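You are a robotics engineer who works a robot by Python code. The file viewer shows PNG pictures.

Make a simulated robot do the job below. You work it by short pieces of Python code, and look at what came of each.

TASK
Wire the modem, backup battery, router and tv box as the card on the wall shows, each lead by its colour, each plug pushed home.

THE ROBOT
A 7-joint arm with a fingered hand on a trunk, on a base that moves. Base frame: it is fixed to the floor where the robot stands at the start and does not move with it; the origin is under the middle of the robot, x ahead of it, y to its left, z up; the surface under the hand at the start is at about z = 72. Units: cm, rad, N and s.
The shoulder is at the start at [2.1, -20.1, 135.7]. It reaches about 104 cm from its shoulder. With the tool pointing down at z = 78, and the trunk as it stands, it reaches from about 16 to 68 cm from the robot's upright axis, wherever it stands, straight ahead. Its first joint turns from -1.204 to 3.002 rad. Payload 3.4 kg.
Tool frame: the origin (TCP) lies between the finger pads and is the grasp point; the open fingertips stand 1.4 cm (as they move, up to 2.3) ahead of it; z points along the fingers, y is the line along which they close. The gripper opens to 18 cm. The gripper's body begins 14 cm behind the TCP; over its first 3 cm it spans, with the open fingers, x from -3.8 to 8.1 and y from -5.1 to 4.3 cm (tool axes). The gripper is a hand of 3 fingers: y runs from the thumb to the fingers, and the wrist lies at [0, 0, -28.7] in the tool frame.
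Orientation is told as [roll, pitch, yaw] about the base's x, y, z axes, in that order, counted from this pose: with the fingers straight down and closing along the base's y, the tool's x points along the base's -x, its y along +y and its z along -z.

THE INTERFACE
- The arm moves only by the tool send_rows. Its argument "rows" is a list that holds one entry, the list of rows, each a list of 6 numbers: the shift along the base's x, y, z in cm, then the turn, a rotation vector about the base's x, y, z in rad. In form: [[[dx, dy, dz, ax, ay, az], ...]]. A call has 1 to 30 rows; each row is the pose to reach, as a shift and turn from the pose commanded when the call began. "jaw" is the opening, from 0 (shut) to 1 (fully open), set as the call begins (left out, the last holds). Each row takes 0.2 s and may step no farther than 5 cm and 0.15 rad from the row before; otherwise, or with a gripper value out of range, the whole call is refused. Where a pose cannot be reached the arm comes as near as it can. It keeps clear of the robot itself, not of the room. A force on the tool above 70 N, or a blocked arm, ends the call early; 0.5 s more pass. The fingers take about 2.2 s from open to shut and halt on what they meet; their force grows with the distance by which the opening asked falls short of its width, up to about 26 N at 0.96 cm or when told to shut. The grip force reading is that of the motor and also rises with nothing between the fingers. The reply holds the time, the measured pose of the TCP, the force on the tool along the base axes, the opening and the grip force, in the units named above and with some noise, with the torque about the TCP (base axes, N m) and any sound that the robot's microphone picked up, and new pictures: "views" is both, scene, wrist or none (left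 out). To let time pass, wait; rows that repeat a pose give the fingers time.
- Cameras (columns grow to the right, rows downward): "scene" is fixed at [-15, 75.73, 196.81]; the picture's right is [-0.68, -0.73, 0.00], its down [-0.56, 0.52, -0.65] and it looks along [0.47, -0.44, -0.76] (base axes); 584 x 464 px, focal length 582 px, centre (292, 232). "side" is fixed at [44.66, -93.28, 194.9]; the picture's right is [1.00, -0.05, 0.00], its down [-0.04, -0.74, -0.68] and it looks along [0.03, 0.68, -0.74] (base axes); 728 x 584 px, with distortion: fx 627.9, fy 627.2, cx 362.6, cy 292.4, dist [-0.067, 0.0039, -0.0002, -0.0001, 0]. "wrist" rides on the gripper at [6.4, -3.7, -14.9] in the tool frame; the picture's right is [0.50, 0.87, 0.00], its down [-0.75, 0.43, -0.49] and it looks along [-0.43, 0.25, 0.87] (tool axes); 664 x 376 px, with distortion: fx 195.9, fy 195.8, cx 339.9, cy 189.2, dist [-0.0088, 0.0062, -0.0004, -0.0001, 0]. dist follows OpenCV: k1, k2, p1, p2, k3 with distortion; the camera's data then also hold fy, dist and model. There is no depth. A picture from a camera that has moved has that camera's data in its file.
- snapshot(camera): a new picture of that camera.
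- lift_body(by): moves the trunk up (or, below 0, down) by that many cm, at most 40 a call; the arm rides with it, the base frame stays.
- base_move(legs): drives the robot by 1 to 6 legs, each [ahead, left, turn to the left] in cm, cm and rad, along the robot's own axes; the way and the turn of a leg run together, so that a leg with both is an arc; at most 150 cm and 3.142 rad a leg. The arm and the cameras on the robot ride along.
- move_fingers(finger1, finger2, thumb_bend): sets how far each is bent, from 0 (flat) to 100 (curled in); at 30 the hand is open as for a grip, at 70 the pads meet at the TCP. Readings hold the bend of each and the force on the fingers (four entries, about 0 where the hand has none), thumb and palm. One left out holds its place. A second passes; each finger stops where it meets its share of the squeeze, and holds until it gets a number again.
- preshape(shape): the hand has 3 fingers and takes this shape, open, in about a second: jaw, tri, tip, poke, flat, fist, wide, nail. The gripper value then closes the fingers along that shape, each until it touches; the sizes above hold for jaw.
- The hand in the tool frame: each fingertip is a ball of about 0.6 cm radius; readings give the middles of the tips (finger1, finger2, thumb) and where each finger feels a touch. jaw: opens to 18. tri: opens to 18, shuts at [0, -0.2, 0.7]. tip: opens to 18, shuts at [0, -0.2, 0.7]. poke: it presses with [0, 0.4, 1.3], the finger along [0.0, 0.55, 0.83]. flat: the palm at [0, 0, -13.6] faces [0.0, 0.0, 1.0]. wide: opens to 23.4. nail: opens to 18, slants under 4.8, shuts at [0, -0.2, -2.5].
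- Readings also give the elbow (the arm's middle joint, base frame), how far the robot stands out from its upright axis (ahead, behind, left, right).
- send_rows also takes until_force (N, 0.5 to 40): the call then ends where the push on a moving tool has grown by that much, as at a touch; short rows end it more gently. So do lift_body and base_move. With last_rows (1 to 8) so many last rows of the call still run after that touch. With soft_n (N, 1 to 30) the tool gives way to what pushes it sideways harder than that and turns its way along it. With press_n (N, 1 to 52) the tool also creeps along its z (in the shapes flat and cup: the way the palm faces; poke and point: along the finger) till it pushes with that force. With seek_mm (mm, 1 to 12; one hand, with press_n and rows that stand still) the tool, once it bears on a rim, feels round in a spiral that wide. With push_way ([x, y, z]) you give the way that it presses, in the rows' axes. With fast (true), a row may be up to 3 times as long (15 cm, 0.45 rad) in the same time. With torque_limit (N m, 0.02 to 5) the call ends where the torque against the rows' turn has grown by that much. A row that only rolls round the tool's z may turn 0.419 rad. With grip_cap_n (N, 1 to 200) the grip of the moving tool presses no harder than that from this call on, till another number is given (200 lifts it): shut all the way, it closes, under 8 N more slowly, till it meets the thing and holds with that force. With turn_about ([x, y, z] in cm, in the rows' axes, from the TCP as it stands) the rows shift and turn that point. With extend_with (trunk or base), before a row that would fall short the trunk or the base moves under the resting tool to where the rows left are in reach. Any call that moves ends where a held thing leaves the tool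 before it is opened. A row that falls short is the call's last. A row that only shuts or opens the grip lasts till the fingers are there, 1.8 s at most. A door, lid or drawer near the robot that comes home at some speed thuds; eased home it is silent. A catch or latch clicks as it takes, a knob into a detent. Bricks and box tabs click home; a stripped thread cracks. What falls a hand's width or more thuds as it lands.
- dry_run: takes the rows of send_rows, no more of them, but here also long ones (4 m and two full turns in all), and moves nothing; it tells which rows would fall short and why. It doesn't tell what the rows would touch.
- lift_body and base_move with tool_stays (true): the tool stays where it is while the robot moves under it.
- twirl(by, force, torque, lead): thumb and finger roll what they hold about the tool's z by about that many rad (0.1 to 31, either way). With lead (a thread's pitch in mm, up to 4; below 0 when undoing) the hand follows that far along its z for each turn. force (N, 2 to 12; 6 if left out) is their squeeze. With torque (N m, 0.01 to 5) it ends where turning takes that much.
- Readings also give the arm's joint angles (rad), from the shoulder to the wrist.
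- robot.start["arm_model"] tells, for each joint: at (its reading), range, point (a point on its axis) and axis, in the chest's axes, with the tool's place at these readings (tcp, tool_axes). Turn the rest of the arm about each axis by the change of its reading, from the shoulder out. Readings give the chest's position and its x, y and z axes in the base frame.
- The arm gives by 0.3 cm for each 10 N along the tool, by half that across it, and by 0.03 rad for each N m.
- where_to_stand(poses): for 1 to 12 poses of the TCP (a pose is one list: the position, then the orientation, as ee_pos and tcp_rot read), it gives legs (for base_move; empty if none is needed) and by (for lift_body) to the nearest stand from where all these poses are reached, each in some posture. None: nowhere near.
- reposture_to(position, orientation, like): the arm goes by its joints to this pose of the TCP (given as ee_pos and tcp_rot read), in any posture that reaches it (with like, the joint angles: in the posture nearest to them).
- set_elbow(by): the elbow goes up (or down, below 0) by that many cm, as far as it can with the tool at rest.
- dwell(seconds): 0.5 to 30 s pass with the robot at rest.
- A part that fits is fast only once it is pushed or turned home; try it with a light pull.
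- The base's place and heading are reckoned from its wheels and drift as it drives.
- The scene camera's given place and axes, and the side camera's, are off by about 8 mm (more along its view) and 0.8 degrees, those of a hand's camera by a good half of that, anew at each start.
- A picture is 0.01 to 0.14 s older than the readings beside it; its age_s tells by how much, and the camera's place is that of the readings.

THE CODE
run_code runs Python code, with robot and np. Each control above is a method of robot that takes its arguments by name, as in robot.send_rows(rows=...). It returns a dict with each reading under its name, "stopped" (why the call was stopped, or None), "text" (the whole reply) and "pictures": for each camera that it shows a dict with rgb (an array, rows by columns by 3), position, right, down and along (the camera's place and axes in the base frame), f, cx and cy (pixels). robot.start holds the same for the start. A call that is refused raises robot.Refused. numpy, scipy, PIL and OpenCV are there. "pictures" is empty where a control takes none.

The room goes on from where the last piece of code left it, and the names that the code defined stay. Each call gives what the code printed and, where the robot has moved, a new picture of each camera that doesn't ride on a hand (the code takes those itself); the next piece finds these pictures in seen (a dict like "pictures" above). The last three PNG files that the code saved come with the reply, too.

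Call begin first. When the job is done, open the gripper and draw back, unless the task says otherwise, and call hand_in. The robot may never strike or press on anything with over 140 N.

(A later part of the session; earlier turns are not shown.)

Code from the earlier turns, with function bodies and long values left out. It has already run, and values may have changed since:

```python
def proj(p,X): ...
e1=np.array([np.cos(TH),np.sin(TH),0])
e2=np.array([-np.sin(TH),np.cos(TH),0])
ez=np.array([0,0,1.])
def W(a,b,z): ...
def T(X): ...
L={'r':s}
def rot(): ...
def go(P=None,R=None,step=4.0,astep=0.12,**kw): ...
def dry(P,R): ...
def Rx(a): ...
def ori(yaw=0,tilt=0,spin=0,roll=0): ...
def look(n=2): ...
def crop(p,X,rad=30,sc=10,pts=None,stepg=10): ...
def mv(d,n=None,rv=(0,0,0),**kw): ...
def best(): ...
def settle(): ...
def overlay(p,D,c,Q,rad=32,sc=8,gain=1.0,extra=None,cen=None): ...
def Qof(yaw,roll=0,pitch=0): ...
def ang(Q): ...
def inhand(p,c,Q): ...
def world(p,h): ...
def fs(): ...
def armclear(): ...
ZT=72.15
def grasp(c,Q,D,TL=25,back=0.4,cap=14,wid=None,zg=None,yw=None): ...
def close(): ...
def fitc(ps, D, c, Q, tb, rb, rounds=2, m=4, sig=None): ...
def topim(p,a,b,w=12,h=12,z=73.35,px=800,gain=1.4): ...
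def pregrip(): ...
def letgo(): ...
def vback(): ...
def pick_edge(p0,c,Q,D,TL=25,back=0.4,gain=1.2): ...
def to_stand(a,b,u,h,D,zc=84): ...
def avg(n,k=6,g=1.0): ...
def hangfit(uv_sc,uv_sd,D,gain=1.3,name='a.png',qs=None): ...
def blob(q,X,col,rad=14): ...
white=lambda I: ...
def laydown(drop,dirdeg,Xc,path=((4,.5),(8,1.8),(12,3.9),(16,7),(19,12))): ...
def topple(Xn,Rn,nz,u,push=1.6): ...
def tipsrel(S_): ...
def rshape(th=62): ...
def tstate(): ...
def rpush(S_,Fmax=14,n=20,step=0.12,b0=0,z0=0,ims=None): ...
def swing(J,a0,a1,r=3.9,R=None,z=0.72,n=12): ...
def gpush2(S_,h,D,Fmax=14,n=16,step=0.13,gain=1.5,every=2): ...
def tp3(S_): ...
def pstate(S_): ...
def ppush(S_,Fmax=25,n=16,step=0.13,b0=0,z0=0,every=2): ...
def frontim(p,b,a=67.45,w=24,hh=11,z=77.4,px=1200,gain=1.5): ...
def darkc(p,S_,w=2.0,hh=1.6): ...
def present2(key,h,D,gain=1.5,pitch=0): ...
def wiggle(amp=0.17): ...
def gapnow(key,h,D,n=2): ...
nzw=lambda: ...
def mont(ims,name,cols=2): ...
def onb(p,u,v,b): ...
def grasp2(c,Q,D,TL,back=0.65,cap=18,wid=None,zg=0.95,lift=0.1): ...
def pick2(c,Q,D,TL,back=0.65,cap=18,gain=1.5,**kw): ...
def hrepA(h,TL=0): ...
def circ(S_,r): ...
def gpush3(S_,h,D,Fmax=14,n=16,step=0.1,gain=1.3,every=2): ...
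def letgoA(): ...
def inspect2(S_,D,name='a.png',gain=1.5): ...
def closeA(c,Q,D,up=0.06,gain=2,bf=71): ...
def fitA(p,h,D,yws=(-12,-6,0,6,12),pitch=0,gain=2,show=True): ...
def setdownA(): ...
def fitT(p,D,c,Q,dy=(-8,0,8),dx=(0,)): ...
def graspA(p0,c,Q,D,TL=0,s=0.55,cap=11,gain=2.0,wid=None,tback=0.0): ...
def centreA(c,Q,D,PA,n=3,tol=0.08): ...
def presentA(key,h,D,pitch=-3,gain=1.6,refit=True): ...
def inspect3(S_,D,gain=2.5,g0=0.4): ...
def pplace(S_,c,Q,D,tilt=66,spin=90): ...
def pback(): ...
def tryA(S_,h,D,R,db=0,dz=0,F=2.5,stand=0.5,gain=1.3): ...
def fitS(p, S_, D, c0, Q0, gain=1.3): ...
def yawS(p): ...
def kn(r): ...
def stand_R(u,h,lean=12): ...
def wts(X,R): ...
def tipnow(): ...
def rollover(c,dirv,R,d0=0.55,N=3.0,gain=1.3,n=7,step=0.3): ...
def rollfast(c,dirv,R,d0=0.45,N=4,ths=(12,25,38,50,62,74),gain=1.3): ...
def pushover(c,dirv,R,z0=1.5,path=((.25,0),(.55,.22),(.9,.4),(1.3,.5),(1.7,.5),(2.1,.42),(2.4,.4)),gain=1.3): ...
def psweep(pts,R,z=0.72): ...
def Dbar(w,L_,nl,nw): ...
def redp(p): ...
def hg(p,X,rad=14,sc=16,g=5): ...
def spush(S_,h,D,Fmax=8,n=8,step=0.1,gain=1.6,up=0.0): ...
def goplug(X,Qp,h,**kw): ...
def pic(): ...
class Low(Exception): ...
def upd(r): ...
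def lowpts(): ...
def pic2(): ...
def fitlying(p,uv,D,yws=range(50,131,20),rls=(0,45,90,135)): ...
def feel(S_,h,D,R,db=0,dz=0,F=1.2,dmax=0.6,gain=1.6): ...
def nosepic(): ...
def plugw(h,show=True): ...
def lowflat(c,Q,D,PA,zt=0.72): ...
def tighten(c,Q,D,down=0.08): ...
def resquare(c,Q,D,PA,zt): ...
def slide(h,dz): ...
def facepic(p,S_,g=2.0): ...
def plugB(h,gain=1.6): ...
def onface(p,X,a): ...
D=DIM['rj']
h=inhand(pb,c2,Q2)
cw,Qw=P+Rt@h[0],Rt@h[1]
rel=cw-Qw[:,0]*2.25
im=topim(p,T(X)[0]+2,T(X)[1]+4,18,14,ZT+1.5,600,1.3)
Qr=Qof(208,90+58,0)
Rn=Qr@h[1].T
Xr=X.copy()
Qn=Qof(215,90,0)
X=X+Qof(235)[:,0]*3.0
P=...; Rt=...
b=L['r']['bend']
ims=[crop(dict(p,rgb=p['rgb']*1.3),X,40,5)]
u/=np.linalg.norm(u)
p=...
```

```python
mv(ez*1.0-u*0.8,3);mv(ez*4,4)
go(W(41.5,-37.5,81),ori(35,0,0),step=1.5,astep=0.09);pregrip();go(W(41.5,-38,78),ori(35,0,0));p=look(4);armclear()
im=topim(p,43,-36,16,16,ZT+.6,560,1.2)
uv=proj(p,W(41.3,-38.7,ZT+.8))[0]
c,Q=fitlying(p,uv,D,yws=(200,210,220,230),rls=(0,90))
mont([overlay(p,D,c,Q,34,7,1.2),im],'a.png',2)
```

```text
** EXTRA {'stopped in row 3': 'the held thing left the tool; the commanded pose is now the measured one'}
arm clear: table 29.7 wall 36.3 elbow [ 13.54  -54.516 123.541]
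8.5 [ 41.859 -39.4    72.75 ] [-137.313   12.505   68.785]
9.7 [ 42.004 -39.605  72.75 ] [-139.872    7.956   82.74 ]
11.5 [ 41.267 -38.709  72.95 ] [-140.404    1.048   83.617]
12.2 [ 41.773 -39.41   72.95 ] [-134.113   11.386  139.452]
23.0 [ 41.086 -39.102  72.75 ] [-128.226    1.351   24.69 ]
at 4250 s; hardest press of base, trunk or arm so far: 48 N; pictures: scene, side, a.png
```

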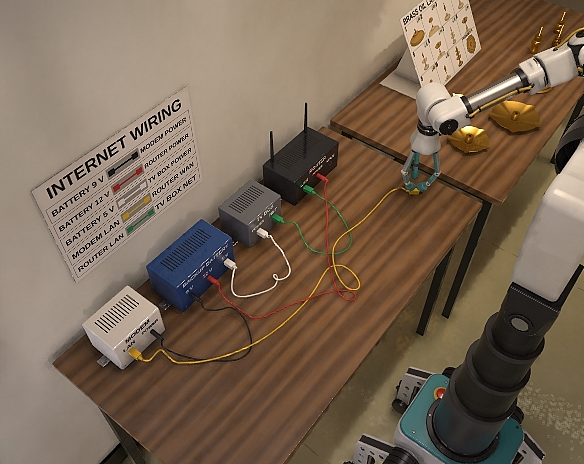

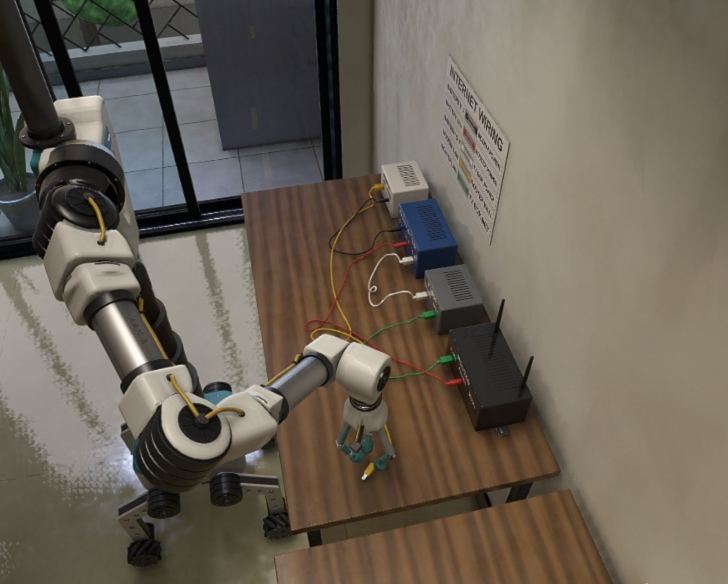

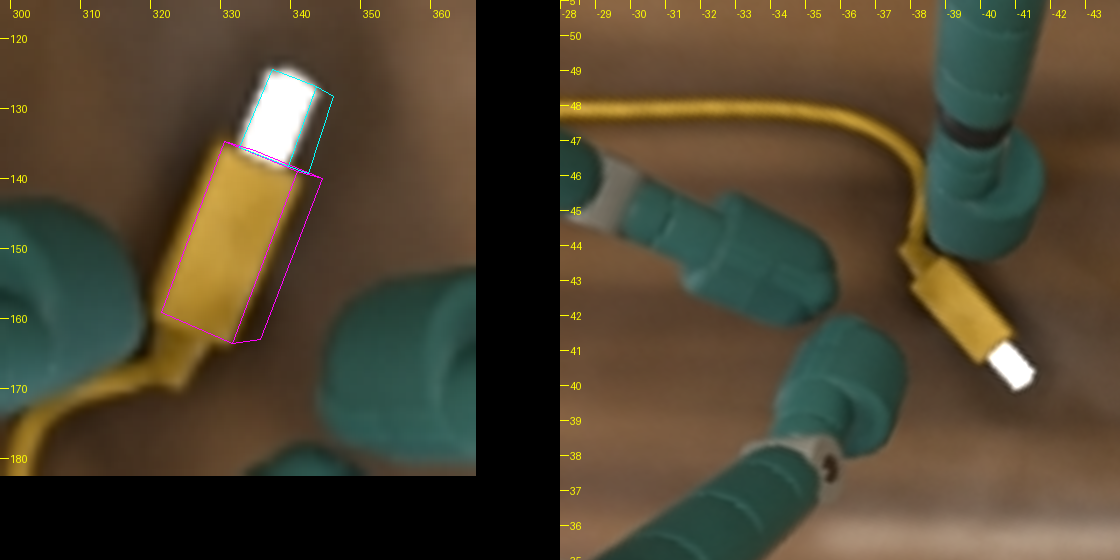

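```python
c,Q,e=fitc([p],D,W(42.05,-39.35,ZT+.775),Qof(222,90,0),[e1,e2],[ez]);hd=ang(Q)[0]%360;print(T(c),hd,e)
pa=grasp(c,Q,D,TL=0,back=0,cap=14,wid=D['t'],zg=ZT+1.15,yw=hd-180)
c1,Q1,e=fitc([pa],D,c,Q,[e1,e2],[ez]);print(inhand(pa,c1,Q1)[0])
pb=close();c2,Q2,e=fitc([pb],D,c1+pa['Rt'][:,1]*.1,Q1,[e1,e2],[ez]);h=inhand(pb,c2,Q2);print(h[0],ang(Q2))
mv(ez*1.5,5);p=look();fs();ims=[overlay(p,D,*world(p,h),30,7,1.3)]
for X,hd,pt in [(W(44,-38,ZT+8),245,0),(W(47,-34,ZT+17),268,0),(W(47.5,-34,ZT+17),268,30)]:
    goplug(X,Qof(hd,0,pt)@Rx(np.pi/2),h,step=1.0,astep=0.08);settle();fs();p=look(2);ims.append(crop(dict(p,rgb=p['rgb']*1.3),X,70,3))
armclear();mont(ims,'a.png',2)
```

```text
[ 41.921 -39.755  72.925] 222.15596948218916 10.073226903498611
at grasp [-0.013  0.016 -0.069]
ff [0.0, 0.0, 0.0] gf 0.1 tips [[0.85, 0.35, 0.75], [-0.81, 0.45, 0.82], [-0.03, -3.05, 0.78]] touch None F [-0.163 -0.063  0.16 ]
[-0.004 -0.991  1.026]
ff [4.6, 4.0, 0.1] gf 7.6 tips [[0.52, 0.3, 0.81], [-0.61, 0.24, 0.76], [0.01, -1.89, 0.96]] touch [[0.52, -0.11, 0.8], [-0.57, -0.15, 0.63], [-0.03, -1.5, 1.03]] F [ 0.166 -0.039  0.69 ]
[-0.036 -0.817  1.052] [-138.504    0.      90.   ]
ff [4.2, 4.0, 0.0] gf 7.8 tips [[0.45, 0.16, 0.85], [-0.61, 0.24, 0.76], [0.01, -1.89, 0.96]] touch [[0.48, -0.23, 0.77], [-0.44, -0.19, 0.66], [0.0, -1.45, 0.93]] F [-0.126  0.032 -0.17 ]
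ff [4.3, 4.0, 0.0] gf 7.6 tips [[0.45, 0.16, 0.85], [-0.61, 0.24, 0.76], [0.01, -1.89, 0.96]] touch [[0.51, -0.15, 0.75], [-0.54, -0.21, 0.69], [0.08, -1.53, 0.84]] F [-0.242  0.011  0.   ]
ff [4.3, 4.0, 0.0] gf 7.5 tips [[0.45, 0.16, 0.85], [-0.61, 0.24, 0.76], [0.01, -1.89, 0.96]] touch [[0.46, -0.21, 0.81], [-0.52, -0.25, 0.68], [-0.03, -1.45, 0.93]] F [ 0.152 -0.118 -0.34 ]
ff [4.3, 4.0, 0.1] gf 8.2 tips [[0.45, 0.16, 0.85], [-0.61, 0.24, 0.76], [0.01, -1.89, 0.96]] touch [[0.46, -0.2, 0.84], [-0.49, -0.25, 0.73], [0.03, -1.5, 0.92]] F [-0.076 -0.261 -0.33 ]
arm clear: table 38.1 wall 32.2 elbow [ 11.747 -55.937 127.46 ]
at 4275 s; hardest press of base, trunk or arm so far: 48 N; pictures: scene, side, a.png
```

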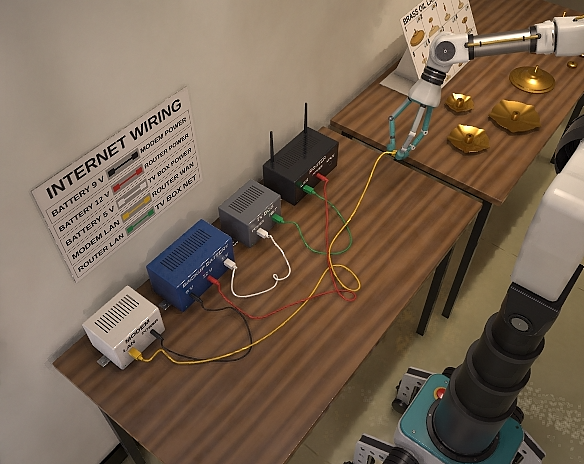

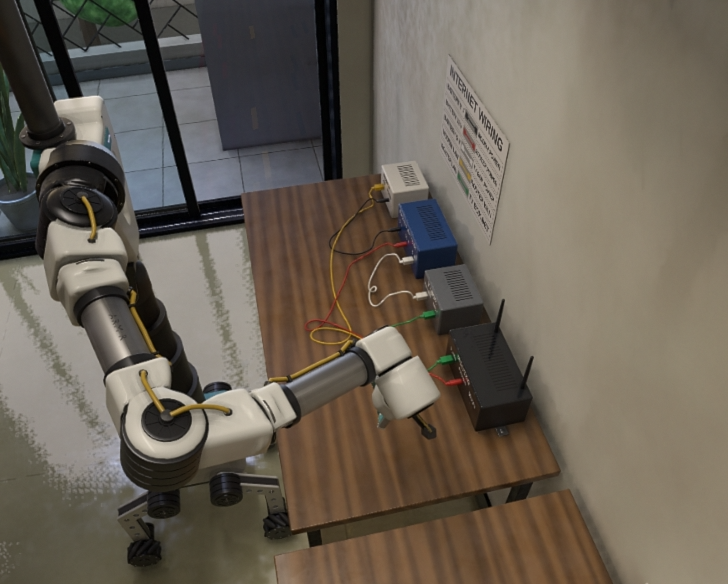

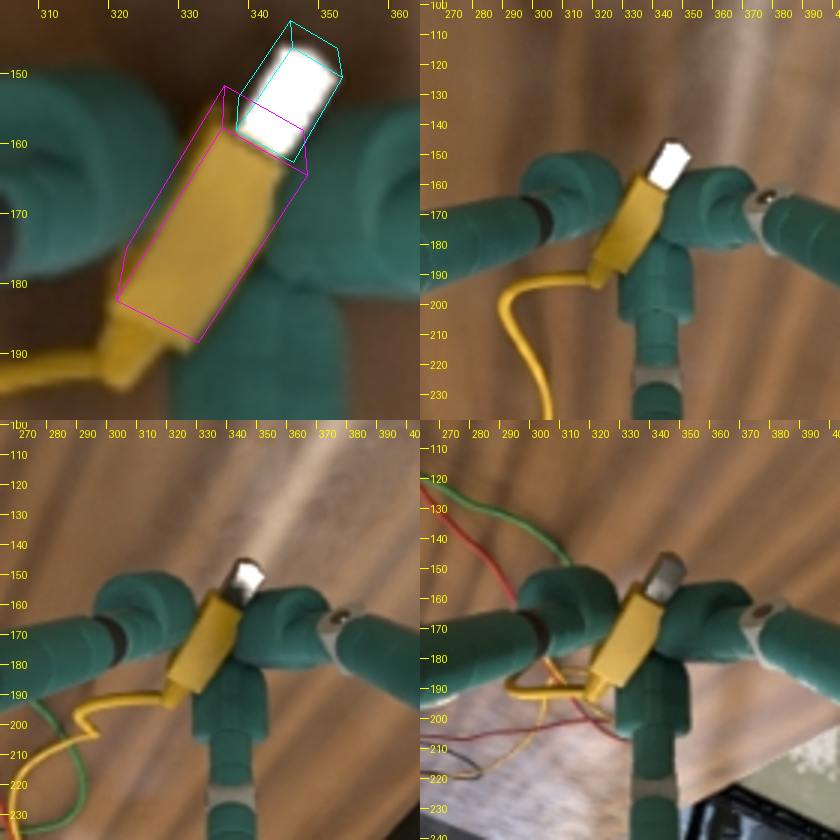

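```python
X=W(46,-34,ZT+14);goplug(X,Qof(262,90,0),h,step=1.0,astep=0.08);settle();fs()
def Rstand(hd,pitch,TL):
    Qs=Qof(hd,0,pitch);y=Qs[:,2];z=np.sin(np.radians(TL))*Qs[:,0]-np.cos(np.radians(TL))*Qs[:,1];return np.c_[np.cross(y,z),y,z]
for a_,b_,hd,pt,TL in [(36,-38,255,72,40),(36,-38,255,50,40),(42,-38,265,72,40),(42,-38,265,50,40),(34,-30,235,72,40),(34,-30,235,50,40)]:
    Rn=Rstand(hd,pt,TL);P_=W(a_,b_,ZT+3.5);print((a_,b_,hd,pt,TL),'wrist',np.round(T(P_-Rn[:,2]*28.7),1),wts(P_,Rn));dry(P_,Rn)
```

```text
ff [4.2, 3.9, 0.0] gf 8.2 tips [[0.45, 0.16, 0.85], [-0.61, 0.24, 0.76], [0.01, -1.89, 0.96]] touch [[0.42, -0.09, 0.73], [-0.41, -0.26, 0.75], [-0.05, -1.57, 0.9]] F [ 0.122  0.121 -0.07 ]
(36, -38, 255, 72, 40) wrist [ 58.7 -38.2  93.2] ([], -20.0)
would fall short: row 4, 5, 6, 7 (row 4: joint 7 at its end (1 is at the shoulder); short by 2.0 cm and 0.192 rad; another posture of the arm reaches the last pose; with extend_with the robot looks for a place from which the rows are in reach)
fingertips at the last pose, as now bent (base frame): [[41.7, -31.8, 74.8], [41.1, -31.4, 75.6], [41.5, -29.7, 74.4]]
(36, -38, 255, 50, 40) wrist [ 60.3 -32.2  89.8] ([], -30.0)
would fall short: row 4, 5, 6 (row 4: joint 7 at its end (1 is at the shoulder); short by 1.9 cm and 0.192 rad; another posture of the arm reaches the last pose; with extend_with the robot looks for a place from which the rows are in reach)
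fingertips at the last pose, as now bent (base frame): [[41.7, -32.0, 75.0], [41.1, -31.4, 75.7], [41.5, -30.2, 73.9]]
(42, -38, 265, 72, 40) wrist [ 64.4 -34.2  93.2] ([], -30.0)
would fall short: row 3, 4, 5, 6, 7 (row 3: joint 7 at its end (1 is at the shoulder); short by 0.3 cm and 0.052 rad; the last pose is in reach with the trunk moved by -15.0 cm; with extend_with the robot looks for a place from which the rows are in reach)
fingertips at the last pose, as now bent (base frame): [[47.7, -30.8, 74.8], [47.1, -30.6, 75.6], [47.1, -28.8, 74.4]]
(42, -38, 265, 50, 40) wrist [ 64.9 -28.1  89.8] ([], -30.0)
would fall short: row 4, 5, 6, 7 (row 4: joint 7 at its end (1 is at the shoulder); short by 1.1 cm and 0.14 rad; the last pose is in reach with the trunk moved by -15.0 cm; with extend_with the robot looks for a place from which the rows are in reach)
fingertips at the last pose, as now bent (base frame): [[47.7, -31.1, 75.0], [47.1, -30.5, 75.7], [47.2, -29.3, 73.9]]
(34, -30, 235, 72, 40) wrist [ 55.3 -37.9  93.2] ([], -20.0)
would fall short: row 4, 5, 6 (row 4: joint 7 at its end (1 is at the shoulder); short by 1.3 cm and 0.105 rad; another posture of the arm reaches the last pose; with extend_with the robot looks for a place from which the rows are in reach)
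fingertips at the last pose, as now bent (base frame): [[38.3, -24.1, 74.8], [37.8, -23.6, 75.6], [38.8, -22.0, 74.4]]
(34, -30, 235, 50, 40) wrist [ 58.8 -32.9  89.8] ([], -20.0)
would fall short: row 5, 6 (row 5: joint 7 at its end (1 is at the shoulder); short by 2.0 cm and 0.157 rad; another posture of the arm reaches the last pose; with extend_with the robot looks for a place from which the rows are in reach)
fingertips at the last pose, as now bent (base frame): [[38.1, -24.3, 75.0], [37.8, -23.5, 75.7], [38.6, -22.5, 73.9]]
at 4277 s; hardest press of base, trunk or arm so far: 48 N; pictures: scene, side
```

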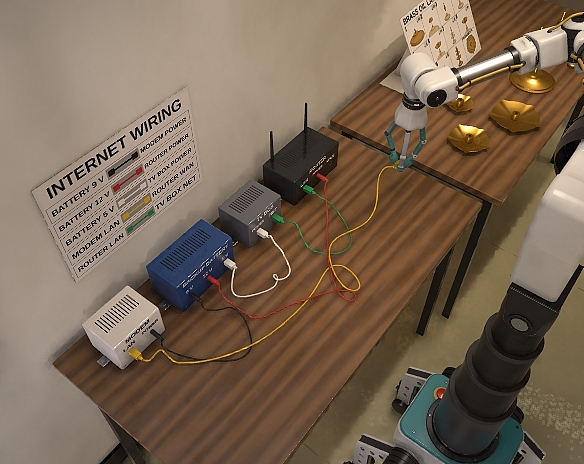

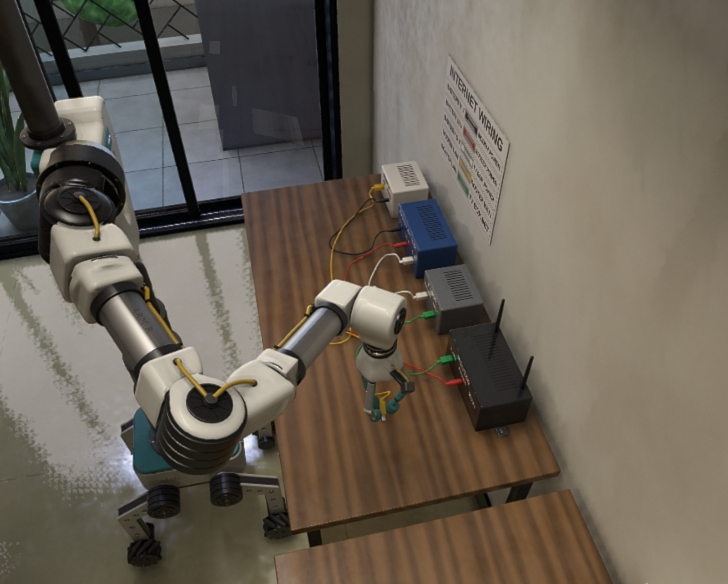

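```python
def cordpic(w=20,hh=14,px=500):
    settle();p=look(2);X=world(p,h)[0];return topim(p,T(X)[0]+1,T(X)[1]+6,w,hh,T(X)[2]-0.3,px,1.3)
goplug(W(47,-38,ZT+6),Qof(265,90,0),h,step=1.0,astep=0.08);goplug(W(47,-41,ZT+1.4),Qof(265,90,0),h,step=0.8,astep=0.08)
ims=[cordpic()];print(L['r']['joint angles'])
P,Rt=best();rel=P+Rt@(h[0]-h[1][:,0]*2.25)
for hd in (285,303):
    Qn=Qof(hd,90,0);goplug(rel+Qn[:,0]*2.25,Qn,h,step=0.6,astep=0.08);ims.append(cordpic());print(L['r']['joint angles'])
fs();mont(ims,'a.png',3)
```

```text
[1.03, 1.127, -1.648, 1.74, 1.199, -1.052, -2.36]
[1.061, 1.103, -1.688, 1.696, 1.225, -1.037, -2.712]
[1.396, 1.04, -2.136, 1.681, 1.349, -0.871, -2.993]
ff [4.3, 4.1, 0.0] gf 7.9 tips [[0.45, 0.16, 0.85], [-0.61, 0.24, 0.76], [0.01, -1.89, 0.96]] touch [[0.47, -0.25, 0.79], [-0.48, -0.23, 0.68], [0.02, -1.57, 0.94]] F [ 0.161 -0.068 -0.53 ]
at 4290 s; hardest press of base, trunk or arm so far: 48 N; pictures: scene, side, a.png
```

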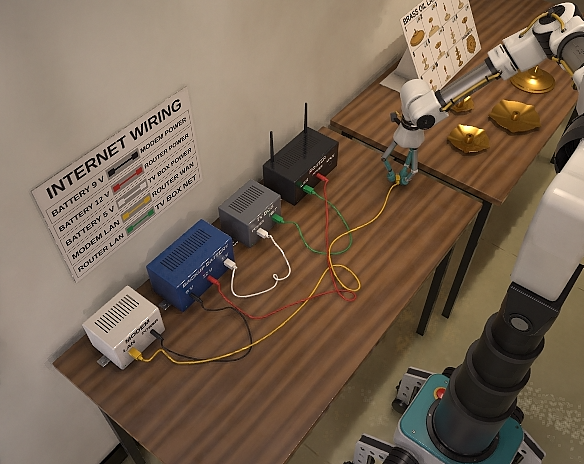

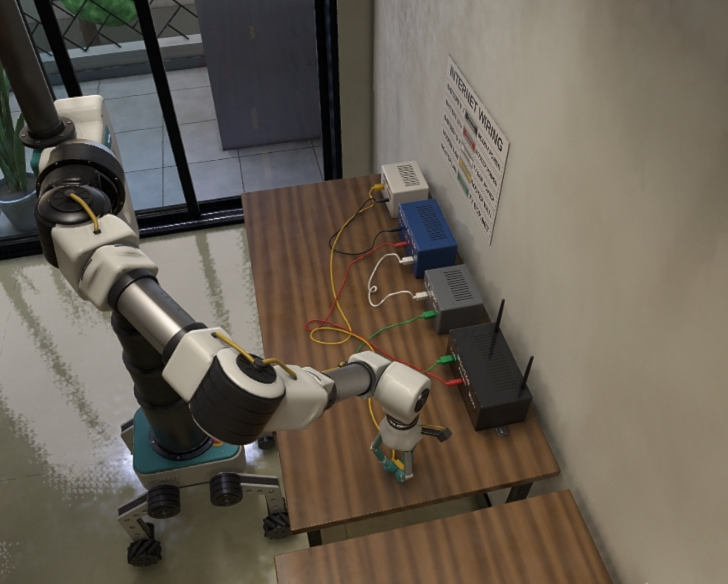

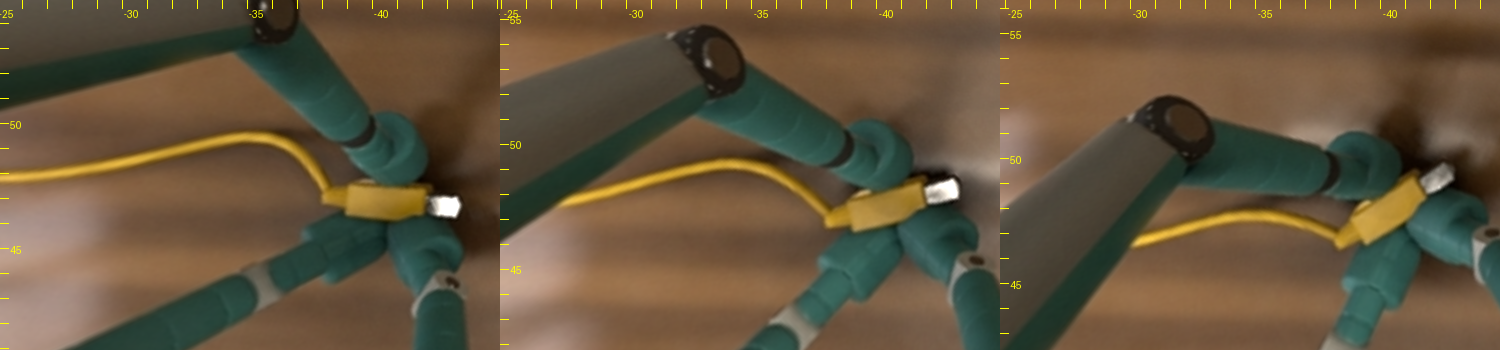

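```python
def gorel(a,b,z,hd,step=0.7):
    Qn=Qof(hd,90,0);goplug(W(a,b,ZT+z)+Qn[:,0]*2.25,Qn,h,step=step,astep=0.08)
gorel(52,-38.5,2.5,285);gorel(58,-37.5,2.5,272);gorel(62.5,-36.9,2.5,270);armclear();fs()
p=look(3);mont([topim(p,63,-34,20,16,ZT+2.2,800,1.6),topim(p,63,-34,20,16,ZT+.1,800,1.6)],'a.png',2)
```

```text
arm clear: table 27.6 wall 16.2 elbow [ 30.469 -42.333 124.276]
ff [4.3, 4.2, 0.0] gf 7.7 tips [[0.45, 0.16, 0.85], [-0.61, 0.24, 0.76], [0.01, -1.89, 0.96]] touch [[0.5, -0.29, 0.74], [-0.54, -0.23, 0.7], [-0.02, -1.49, 0.83]] F [ 0.887 -0.153  0.   ]
at 4296 s; hardest press of base, trunk or arm so far: 48 N; pictures: scene, side, a.png
```

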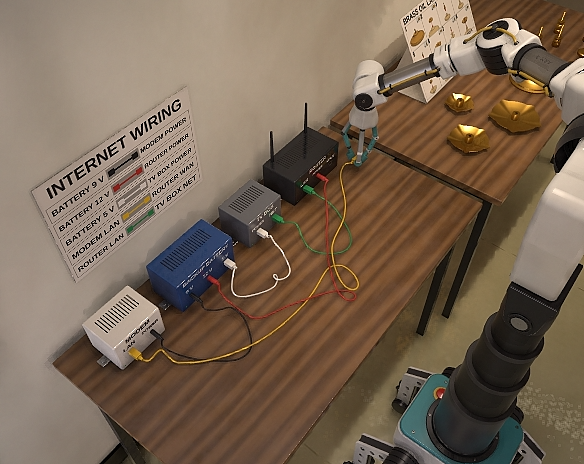

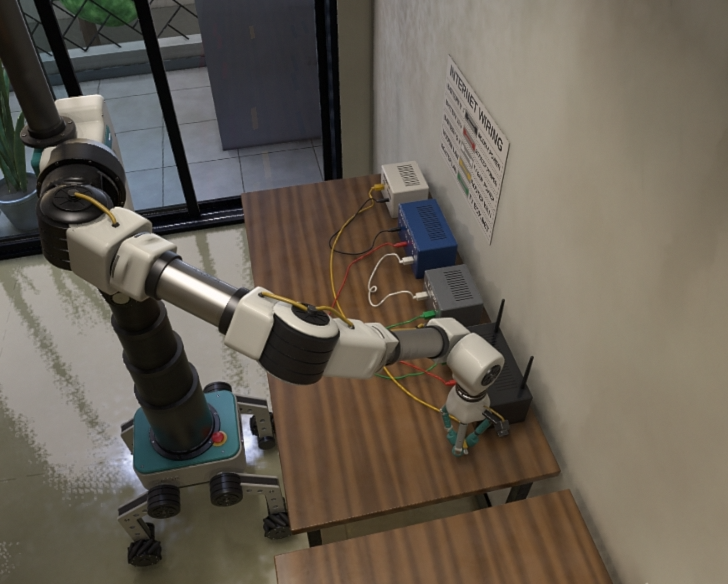

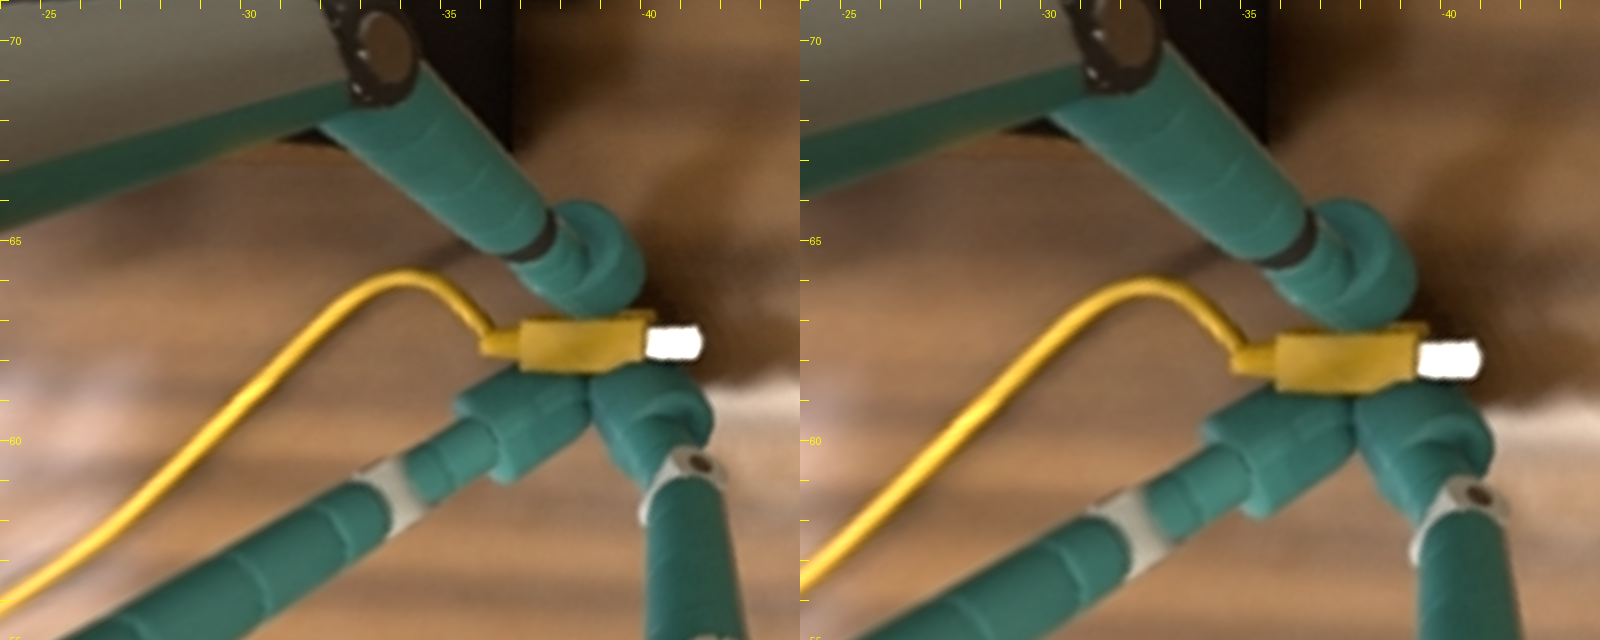

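```python
ims=[]
for a_ in (64.5,65.5,66.3):
    gorel(a_,-36.9,2.5,270,step=0.4);r=upd(robot.dwell(seconds=0.6));print(a_,np.round(T(r['mean force']),1),r['touch'])
    p=look(2);ims.append(topim(p,64,-35,16,12,ZT+2.3,480,1.8))
    if np.linalg.norm(r['mean force'])>2.5: break
armclear();mont(ims,'a.png',3)
```

```text
64.5 [-0.   0.   0.2] [[0.56, -0.22, 0.73], [-0.47, -0.27, 0.73], [0.0, -1.56, 0.93]]
65.5 [-0.3 -0.1 -0.3] [[0.5, -0.3, 0.86], [-0.51, -0.27, 0.63], [-0.04, -1.48, 0.91]]
66.3 [-0.9 -0.2 -0.2] [[0.42, -0.18, 0.76], [-0.49, -0.19, 0.69], [0.04, -1.53, 0.88]]
arm clear: table 27.5 wall 12.7 elbow [ 32.66  -38.004 122.211]
at 4305 s; hardest press of base, trunk or arm so far: 48 N; pictures: scene, side, a.png
```

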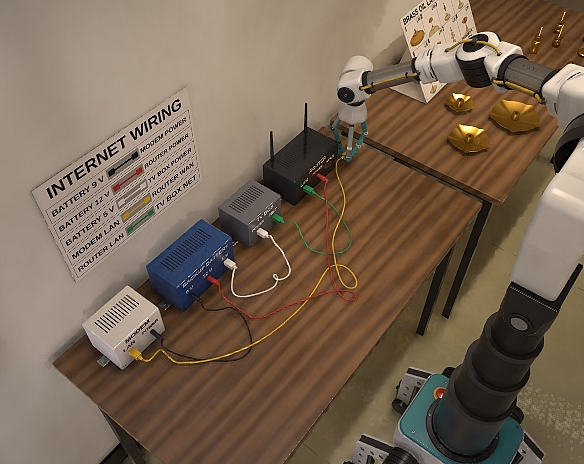

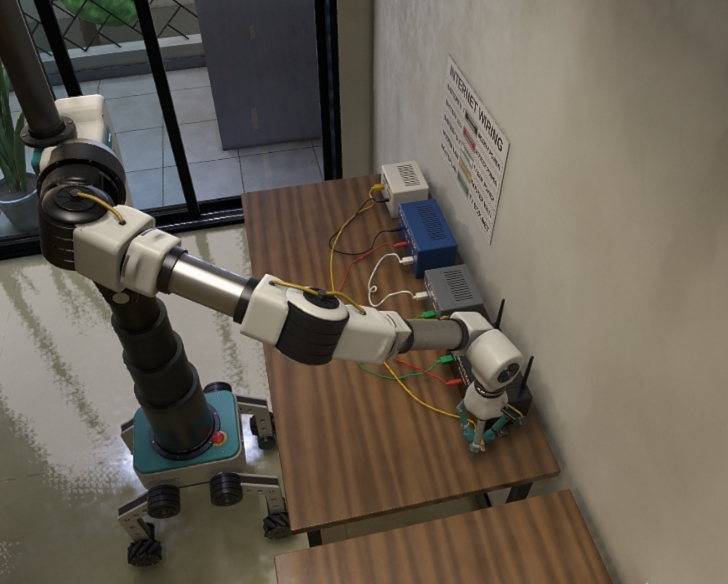

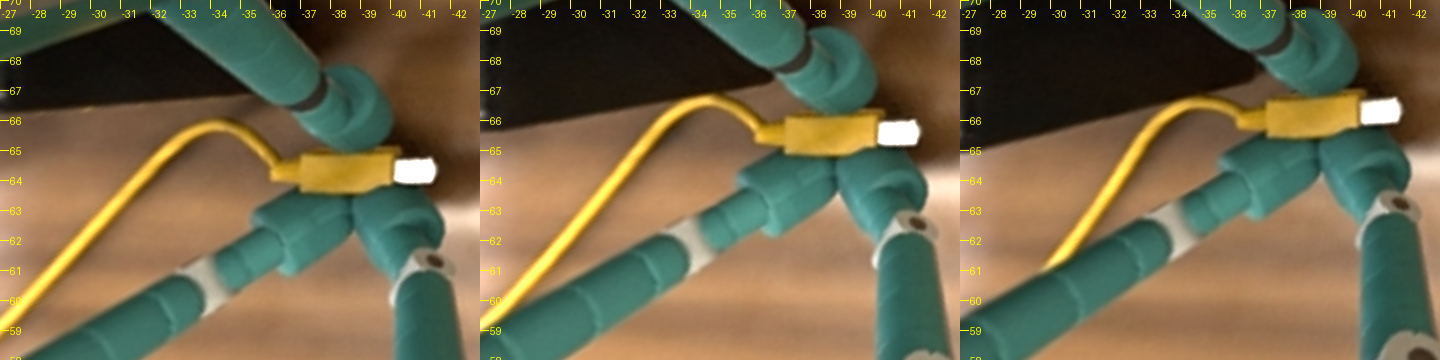

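```python
ims=[]
for a_,hd in ((66.4,258),(66.4,245)):
    gorel(a_,-36.7,2.5,hd,step=0.4);r=upd(robot.dwell(seconds=1.0));print(a_,np.round(T(r['mean force']),1),r['touch'])
    p=look(2);ims.append(topim(p,64,-35,16,12,ZT+2.3,480,1.8))
    if np.linalg.norm(r['mean force'])>3: break
upd(robot.dwell(seconds=3.0))
gorel(62.5,-37.7,2.5,245,step=0.4);settle();p=look(2);ims.append(topim(p,62,-35,16,12,ZT+2.3,480,1.8))
armclear();mont(ims,'a.png',3)
```

```text
66.4 [-0.6  0.  -0.2] [[0.51, -0.16, 0.72], [-0.49, -0.08, 0.75], [-0.01, -1.55, 0.95]]
66.4 [-0.9 -0.5 -0.1] [[0.55, -0.16, 0.68], [-0.45, -0.09, 0.79], [0.06, -1.49, 0.93]]
arm clear: table 27.6 wall 17.5 elbow [ 29.842 -43.269 125.091]
at 4320 s; hardest press of base, trunk or arm so far: 48 N; pictures: scene, side, a.png
```

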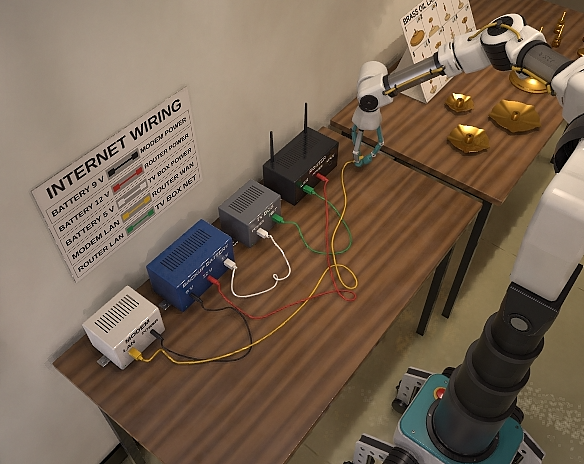

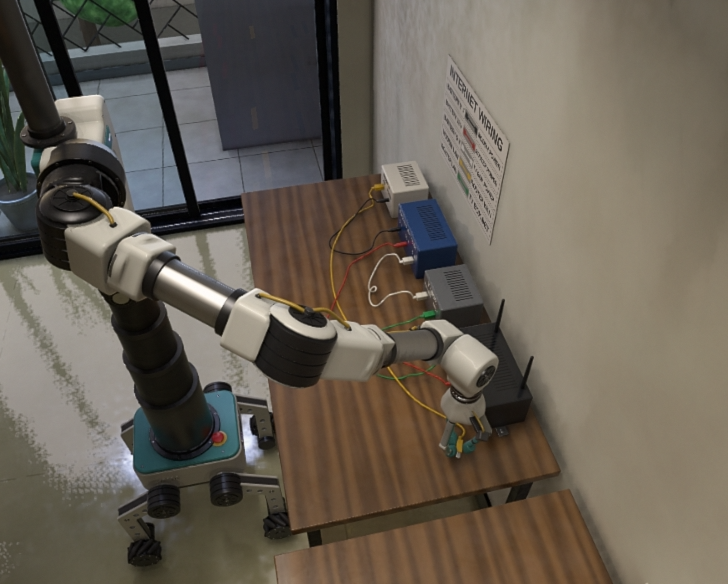

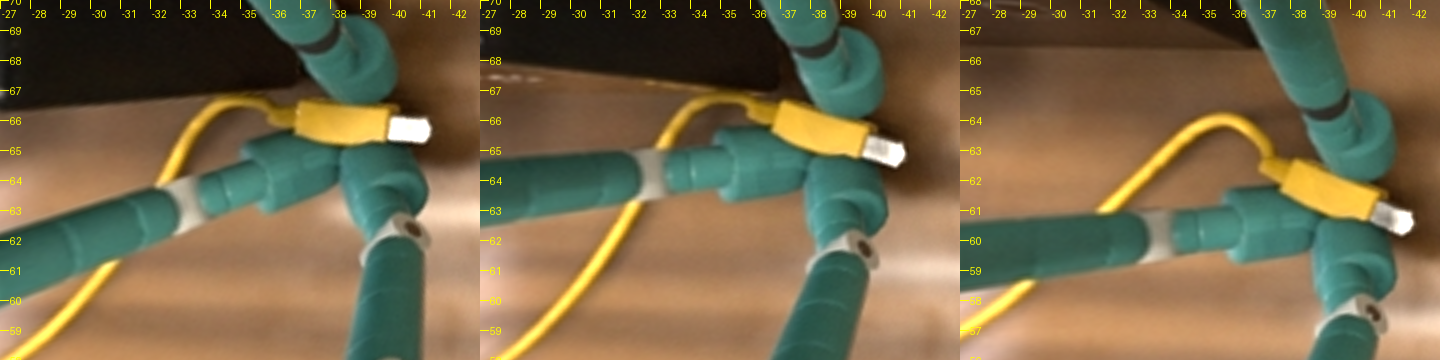

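```python
p=look(3);cw,Qw=world(p,h);cw,Qw,e=fitc([p],D,cw,Qw,[e1,e2],[ez]);h=inhand(p,cw,Qw);print(h[0],ang(Qw),e)
ims=[]
gorel(64.5,-37.0,2.5,265,step=0.4)
for a_,b_,hd in ((65.8,-37.0,265),(66.5,-37.0,262),(67.0,-37.0,258),(67.4,-37.0,255)):
    gorel(a_,b_,2.5,hd,step=0.3);r=upd(robot.dwell(seconds=0.8));print(a_,np.round(T(r['mean force']),1),r['touch'],r['finger forces'])
    p=look(2);ims.append(topim(p,65,-36,14,10,ZT+2.5,480,1.8))
    if np.linalg.norm(r['mean force'])>2.6: break
armclear();mont(ims,'a.png',2)
```

```text
[ 0.041 -0.941  1.052] [-112.067    0.112   90.067] 16.480968494808977
65.8 [-0.2 -0.2 -0.1] [[0.52, -0.29, 0.69], [-0.52, -0.21, 0.77], [-0.04, -1.63, 0.87]] [3.8, 4.9, 0.1, 0.1, 7.6, 0.0]
66.5 [-1.1 -0.7 -0. ] [[0.49, -0.3, 0.7], [-0.55, -0.17, 0.88], [0.02, -1.6, 0.96]] [3.6, 5.8, 0.1, 0.0, 7.4, 0.1]
67.0 [-1.5 -0.9  0.1] [[0.53, -0.36, 0.72], [-0.5, -0.13, 0.91], [0.1, -1.61, 0.92]] [3.6, 6.0, 0.1, 0.0, 7.2, 0.0]
67.4 [-1.9 -0.4 -0. ] [[0.59, -0.24, 0.73], [-0.47, -0.13, 0.85], [0.06, -1.57, 0.9]] [3.7, 6.7, 0.0, 0.1, 7.1, 0.1]
arm clear: table 27.3 wall 12.2 elbow [ 33.284 -36.909 122.221]
at 4335 s; hardest press of base, trunk or arm so far: 48 N; pictures: scene, side, a.png
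```

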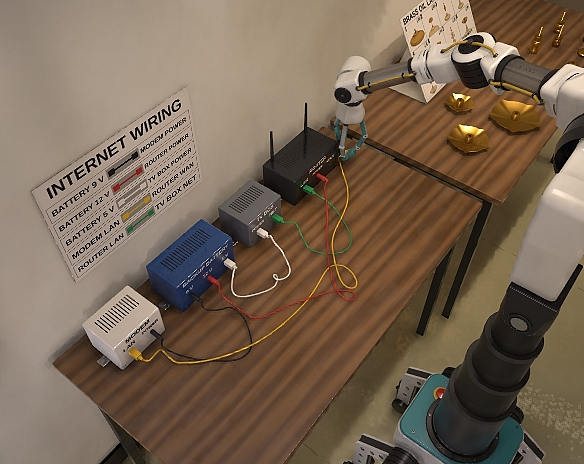

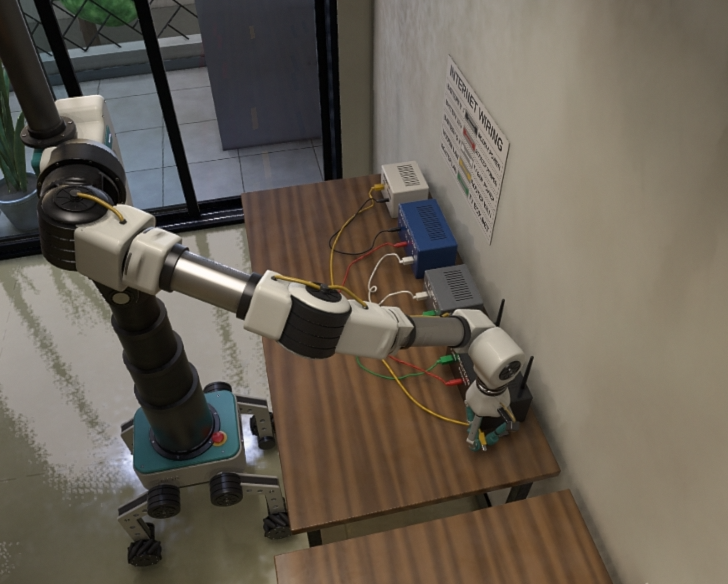

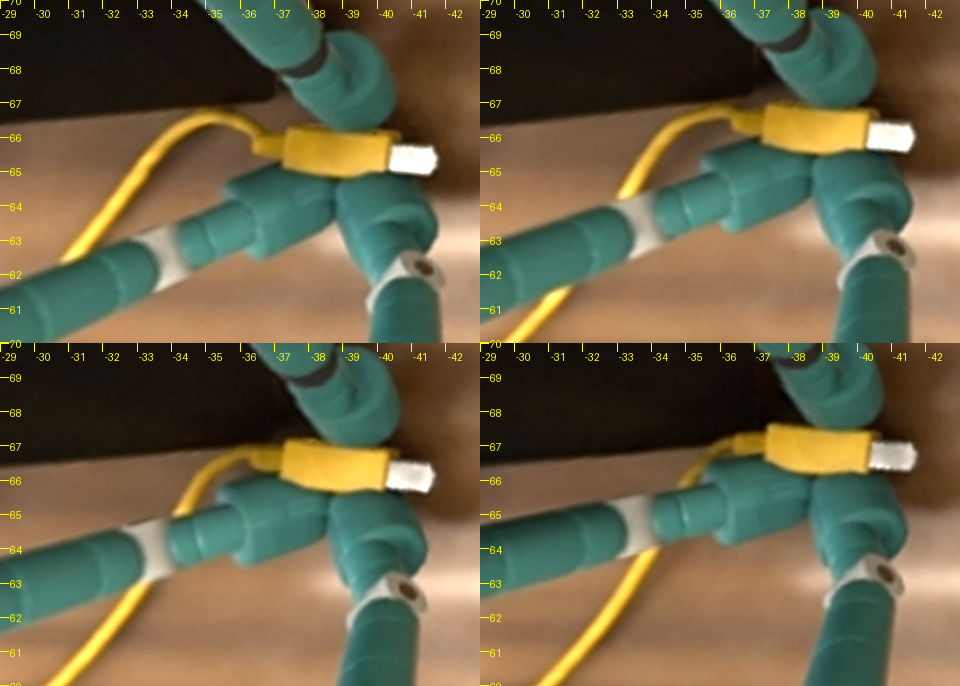

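```python
for k in range(3):
    r=upd(robot.dwell(seconds=4));print(np.round(T(r['mean force']),1))
ims=[]
gorel(64.5,-37.2,2.5,258,step=0.4);gorel(61,-37.5,2.5,262,step=0.6);settle();p=look(2);ims.append(topim(p,61,-35,16,12,ZT+2.5,480,1.8))
upd(robot.dwell(seconds=5));p=look(2);ims.append(topim(p,61,-35,16,12,ZT+2.5,480,1.8));fs()
mont(ims,'a.png',2)
```

```text
[-2.3 -0.3 -0.1]
[-2.2 -0.4  0.1]
[-2.1 -0.4 -0.2]
ff [3.8, 4.9, 0.0] gf 8.7 tips [[0.6, 0.16, 0.71], [-0.56, 0.08, 0.74], [0.0, -1.98, 0.87]] touch [[0.48, -0.3, 0.67], [-0.47, -0.18, 0.79], [-0.06, -1.59, 0.91]] F [ 0.033 -0.219 -0.34 ]
at 4360 s; hardest press of base, trunk or arm so far: 48 N; pictures: scene, side, a.png
```

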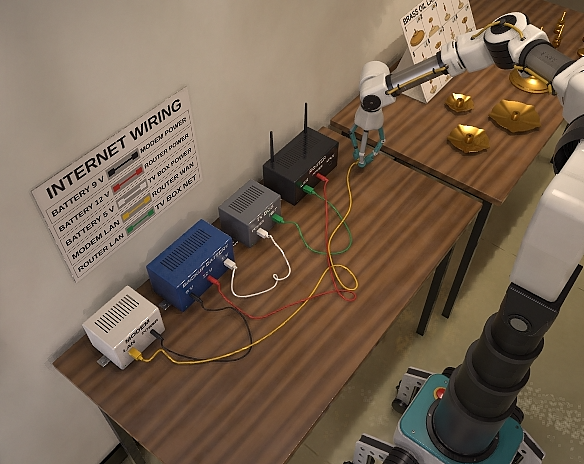

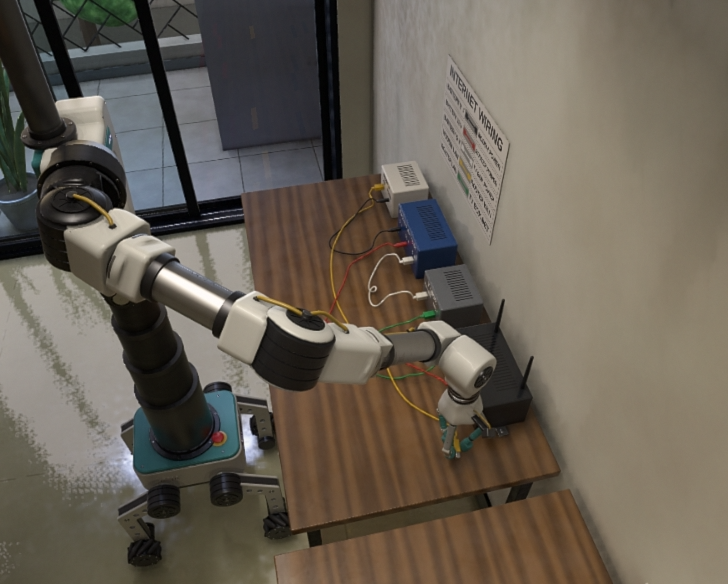

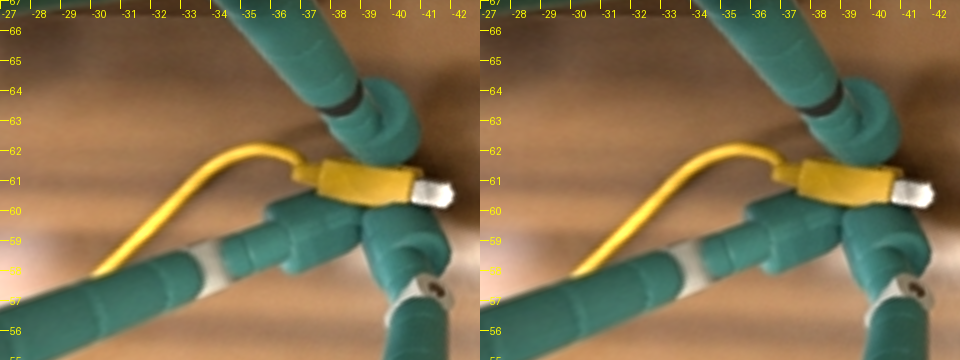

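```python
gorel(55,-37.5,5,258,step=0.8);gorel(49,-37.5,5,262,step=0.8);gorel(48,-40,1.6,266,step=0.6)
im=cordpic(26,14,780);fs();armclear();print(T(world(look(1),h)[0]))
mont([im],'a.png',1)
```

```text
ff [3.8, 4.8, 0.0] gf 8.5 tips [[0.6, 0.16, 0.71], [-0.56, 0.08, 0.74], [0.0, -1.98, 0.87]] touch [[0.49, -0.32, 0.65], [-0.49, -0.15, 0.81], [-0.07, -1.66, 0.88]] F [ 0.144 -0.045  0.11 ]
arm clear: table 26.6 wall 31.2 elbow [ 20.123 -52.111 127.18 ]
[ 47.884 -42.319  73.663]
at 4368 s; hardest press of base, trunk or arm so far: 48 N; pictures: scene, side, a.png
```

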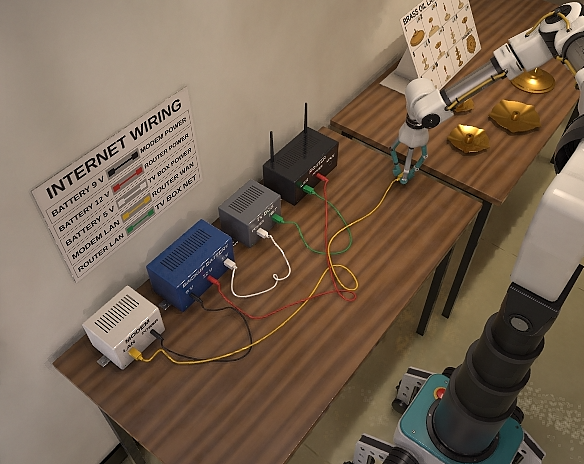

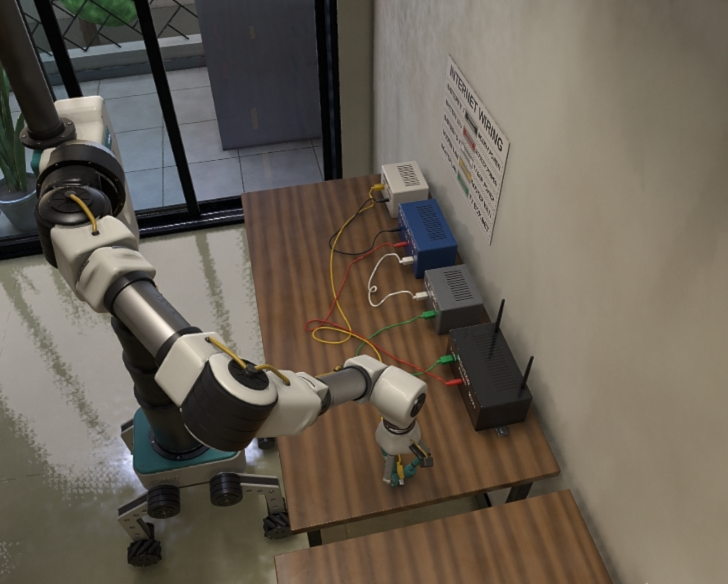

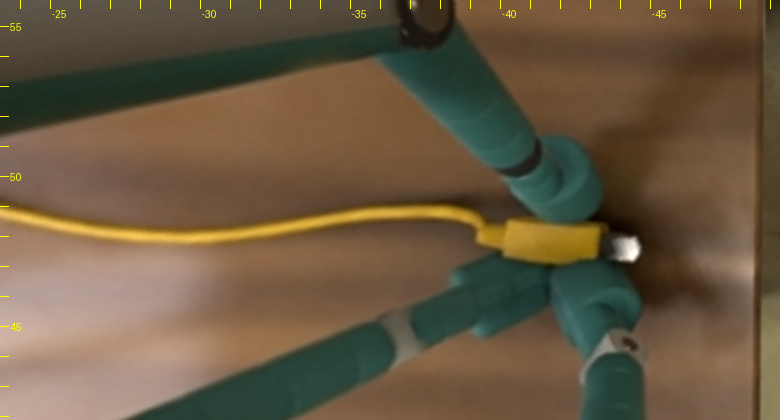

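```python
X=W(47.9,-42.0,ZT+2.6)
for rl in (110,130,145,154):
    goplug(X,Qof(267,rl,0),h,step=0.6,astep=0.07);armclear()
settle();fs();lowpts();print(L['r']['joint angles'])
for k in range(14):
    mv(-ez*0.1,1);r=upd(robot.dwell(seconds=0.5));P,Rt=best();z=T(P+Rt@h[0])[2]-ZT;print(round(z,2),np.round(r['mean force'],1),r['touch'])
    if r['mean force'][2]>0.4 or z<1.6: break
armclear();p=look(2);mont([crop(dict(p,rgb=p['rgb']*1.3),world(p,h)[0],60,4)],'a.png',1)
```

```text
arm clear: table 23.0 wall 41.2 elbow [ 12.604 -55.44  126.14 ]
arm clear: table 15.3 wall 49.9 elbow [  8.197 -55.941 123.016]
arm clear: table 10.4 wall 54.8 elbow [  7.555 -55.175 120.064]
arm clear: table 8.4 wall 57.2 elbow [  7.847 -54.065 117.386]
ff [4.0, 4.8, 0.0] gf 7.8 tips [[0.54, 0.08, 0.67], [-0.56, 0.08, 0.74], [0.0, -1.98, 0.87]] touch [[0.48, -0.24, 0.72], [-0.53, -0.24, 0.77], [-0.07, -1.58, 0.87]] F [ 0.509 -0.402 -0.15 ]
{'cam': 11.7, 'camcorner': 13.0, 'knuckle': 10.5, 'k1': 2.3, 'k2': 2.6, 'f1': 1.7, 'thumb': 3.5, 'nose': 2.5, 'body': 12.9}
[0.524, 1.194, -1.758, 1.529, -1.15, -0.874, -0.421]
2.52 [-0.2  0.1  0.1] [[0.49, -0.28, 0.73], [-0.56, -0.27, 0.79], [0.0, -1.67, 0.92]]
2.37 [-0.4  0.4 -0.4] [[0.47, -0.28, 0.7], [-0.46, -0.31, 0.67], [-0.03, -1.65, 0.86]]
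2.25 [ 0.2 -0.4 -0.2] [[0.55, -0.3, 0.77], [-0.5, -0.26, 0.83], [0.01, -1.63, 0.89]]
2.26 [ 0.3 -0.2  0.2] [[0.48, -0.26, 0.67], [-0.47, -0.33, 0.86], [0.0, -1.66, 0.9]]
2.27 [ 0.1  0.2 -0.6] [[0.53, -0.41, 0.67], [-0.56, -0.27, 0.84], [-0.03, -1.58, 0.92]]
2.01 [-0.1  0.2  0.1] [[0.48, -0.33, 0.73], [-0.54, -0.31, 0.78], [0.01, -1.54, 0.95]]
1.82 [-0.2 -0.   0.4] [[0.56, -0.31, 0.7], [-0.54, -0.33, 0.82], [0.03, -1.55, 0.96]]
1.87 [-0.   0.4 -0.3] [[0.51, -0.33, 0.77], [-0.45, -0.31, 0.78], [-0.02, -1.52, 0.94]]
1.61 [-0.1 -0.  -0. ] [[0.52, -0.35, 0.7], [-0.49, -0.29, 0.83], [0.0, -1.62, 0.93]]
1.52 [-0.2 -0.2  0. ] [[0.44, -0.24, 0.7], [-0.51, -0.29, 0.83], [0.02, -1.58, 0.93]]
arm clear: table 6.0 wall 57.2 elbow [  8.108 -53.695 116.714]
at 4386 s; hardest press of base, trunk or arm so far: 48 N; pictures: scene, side, a.png
```

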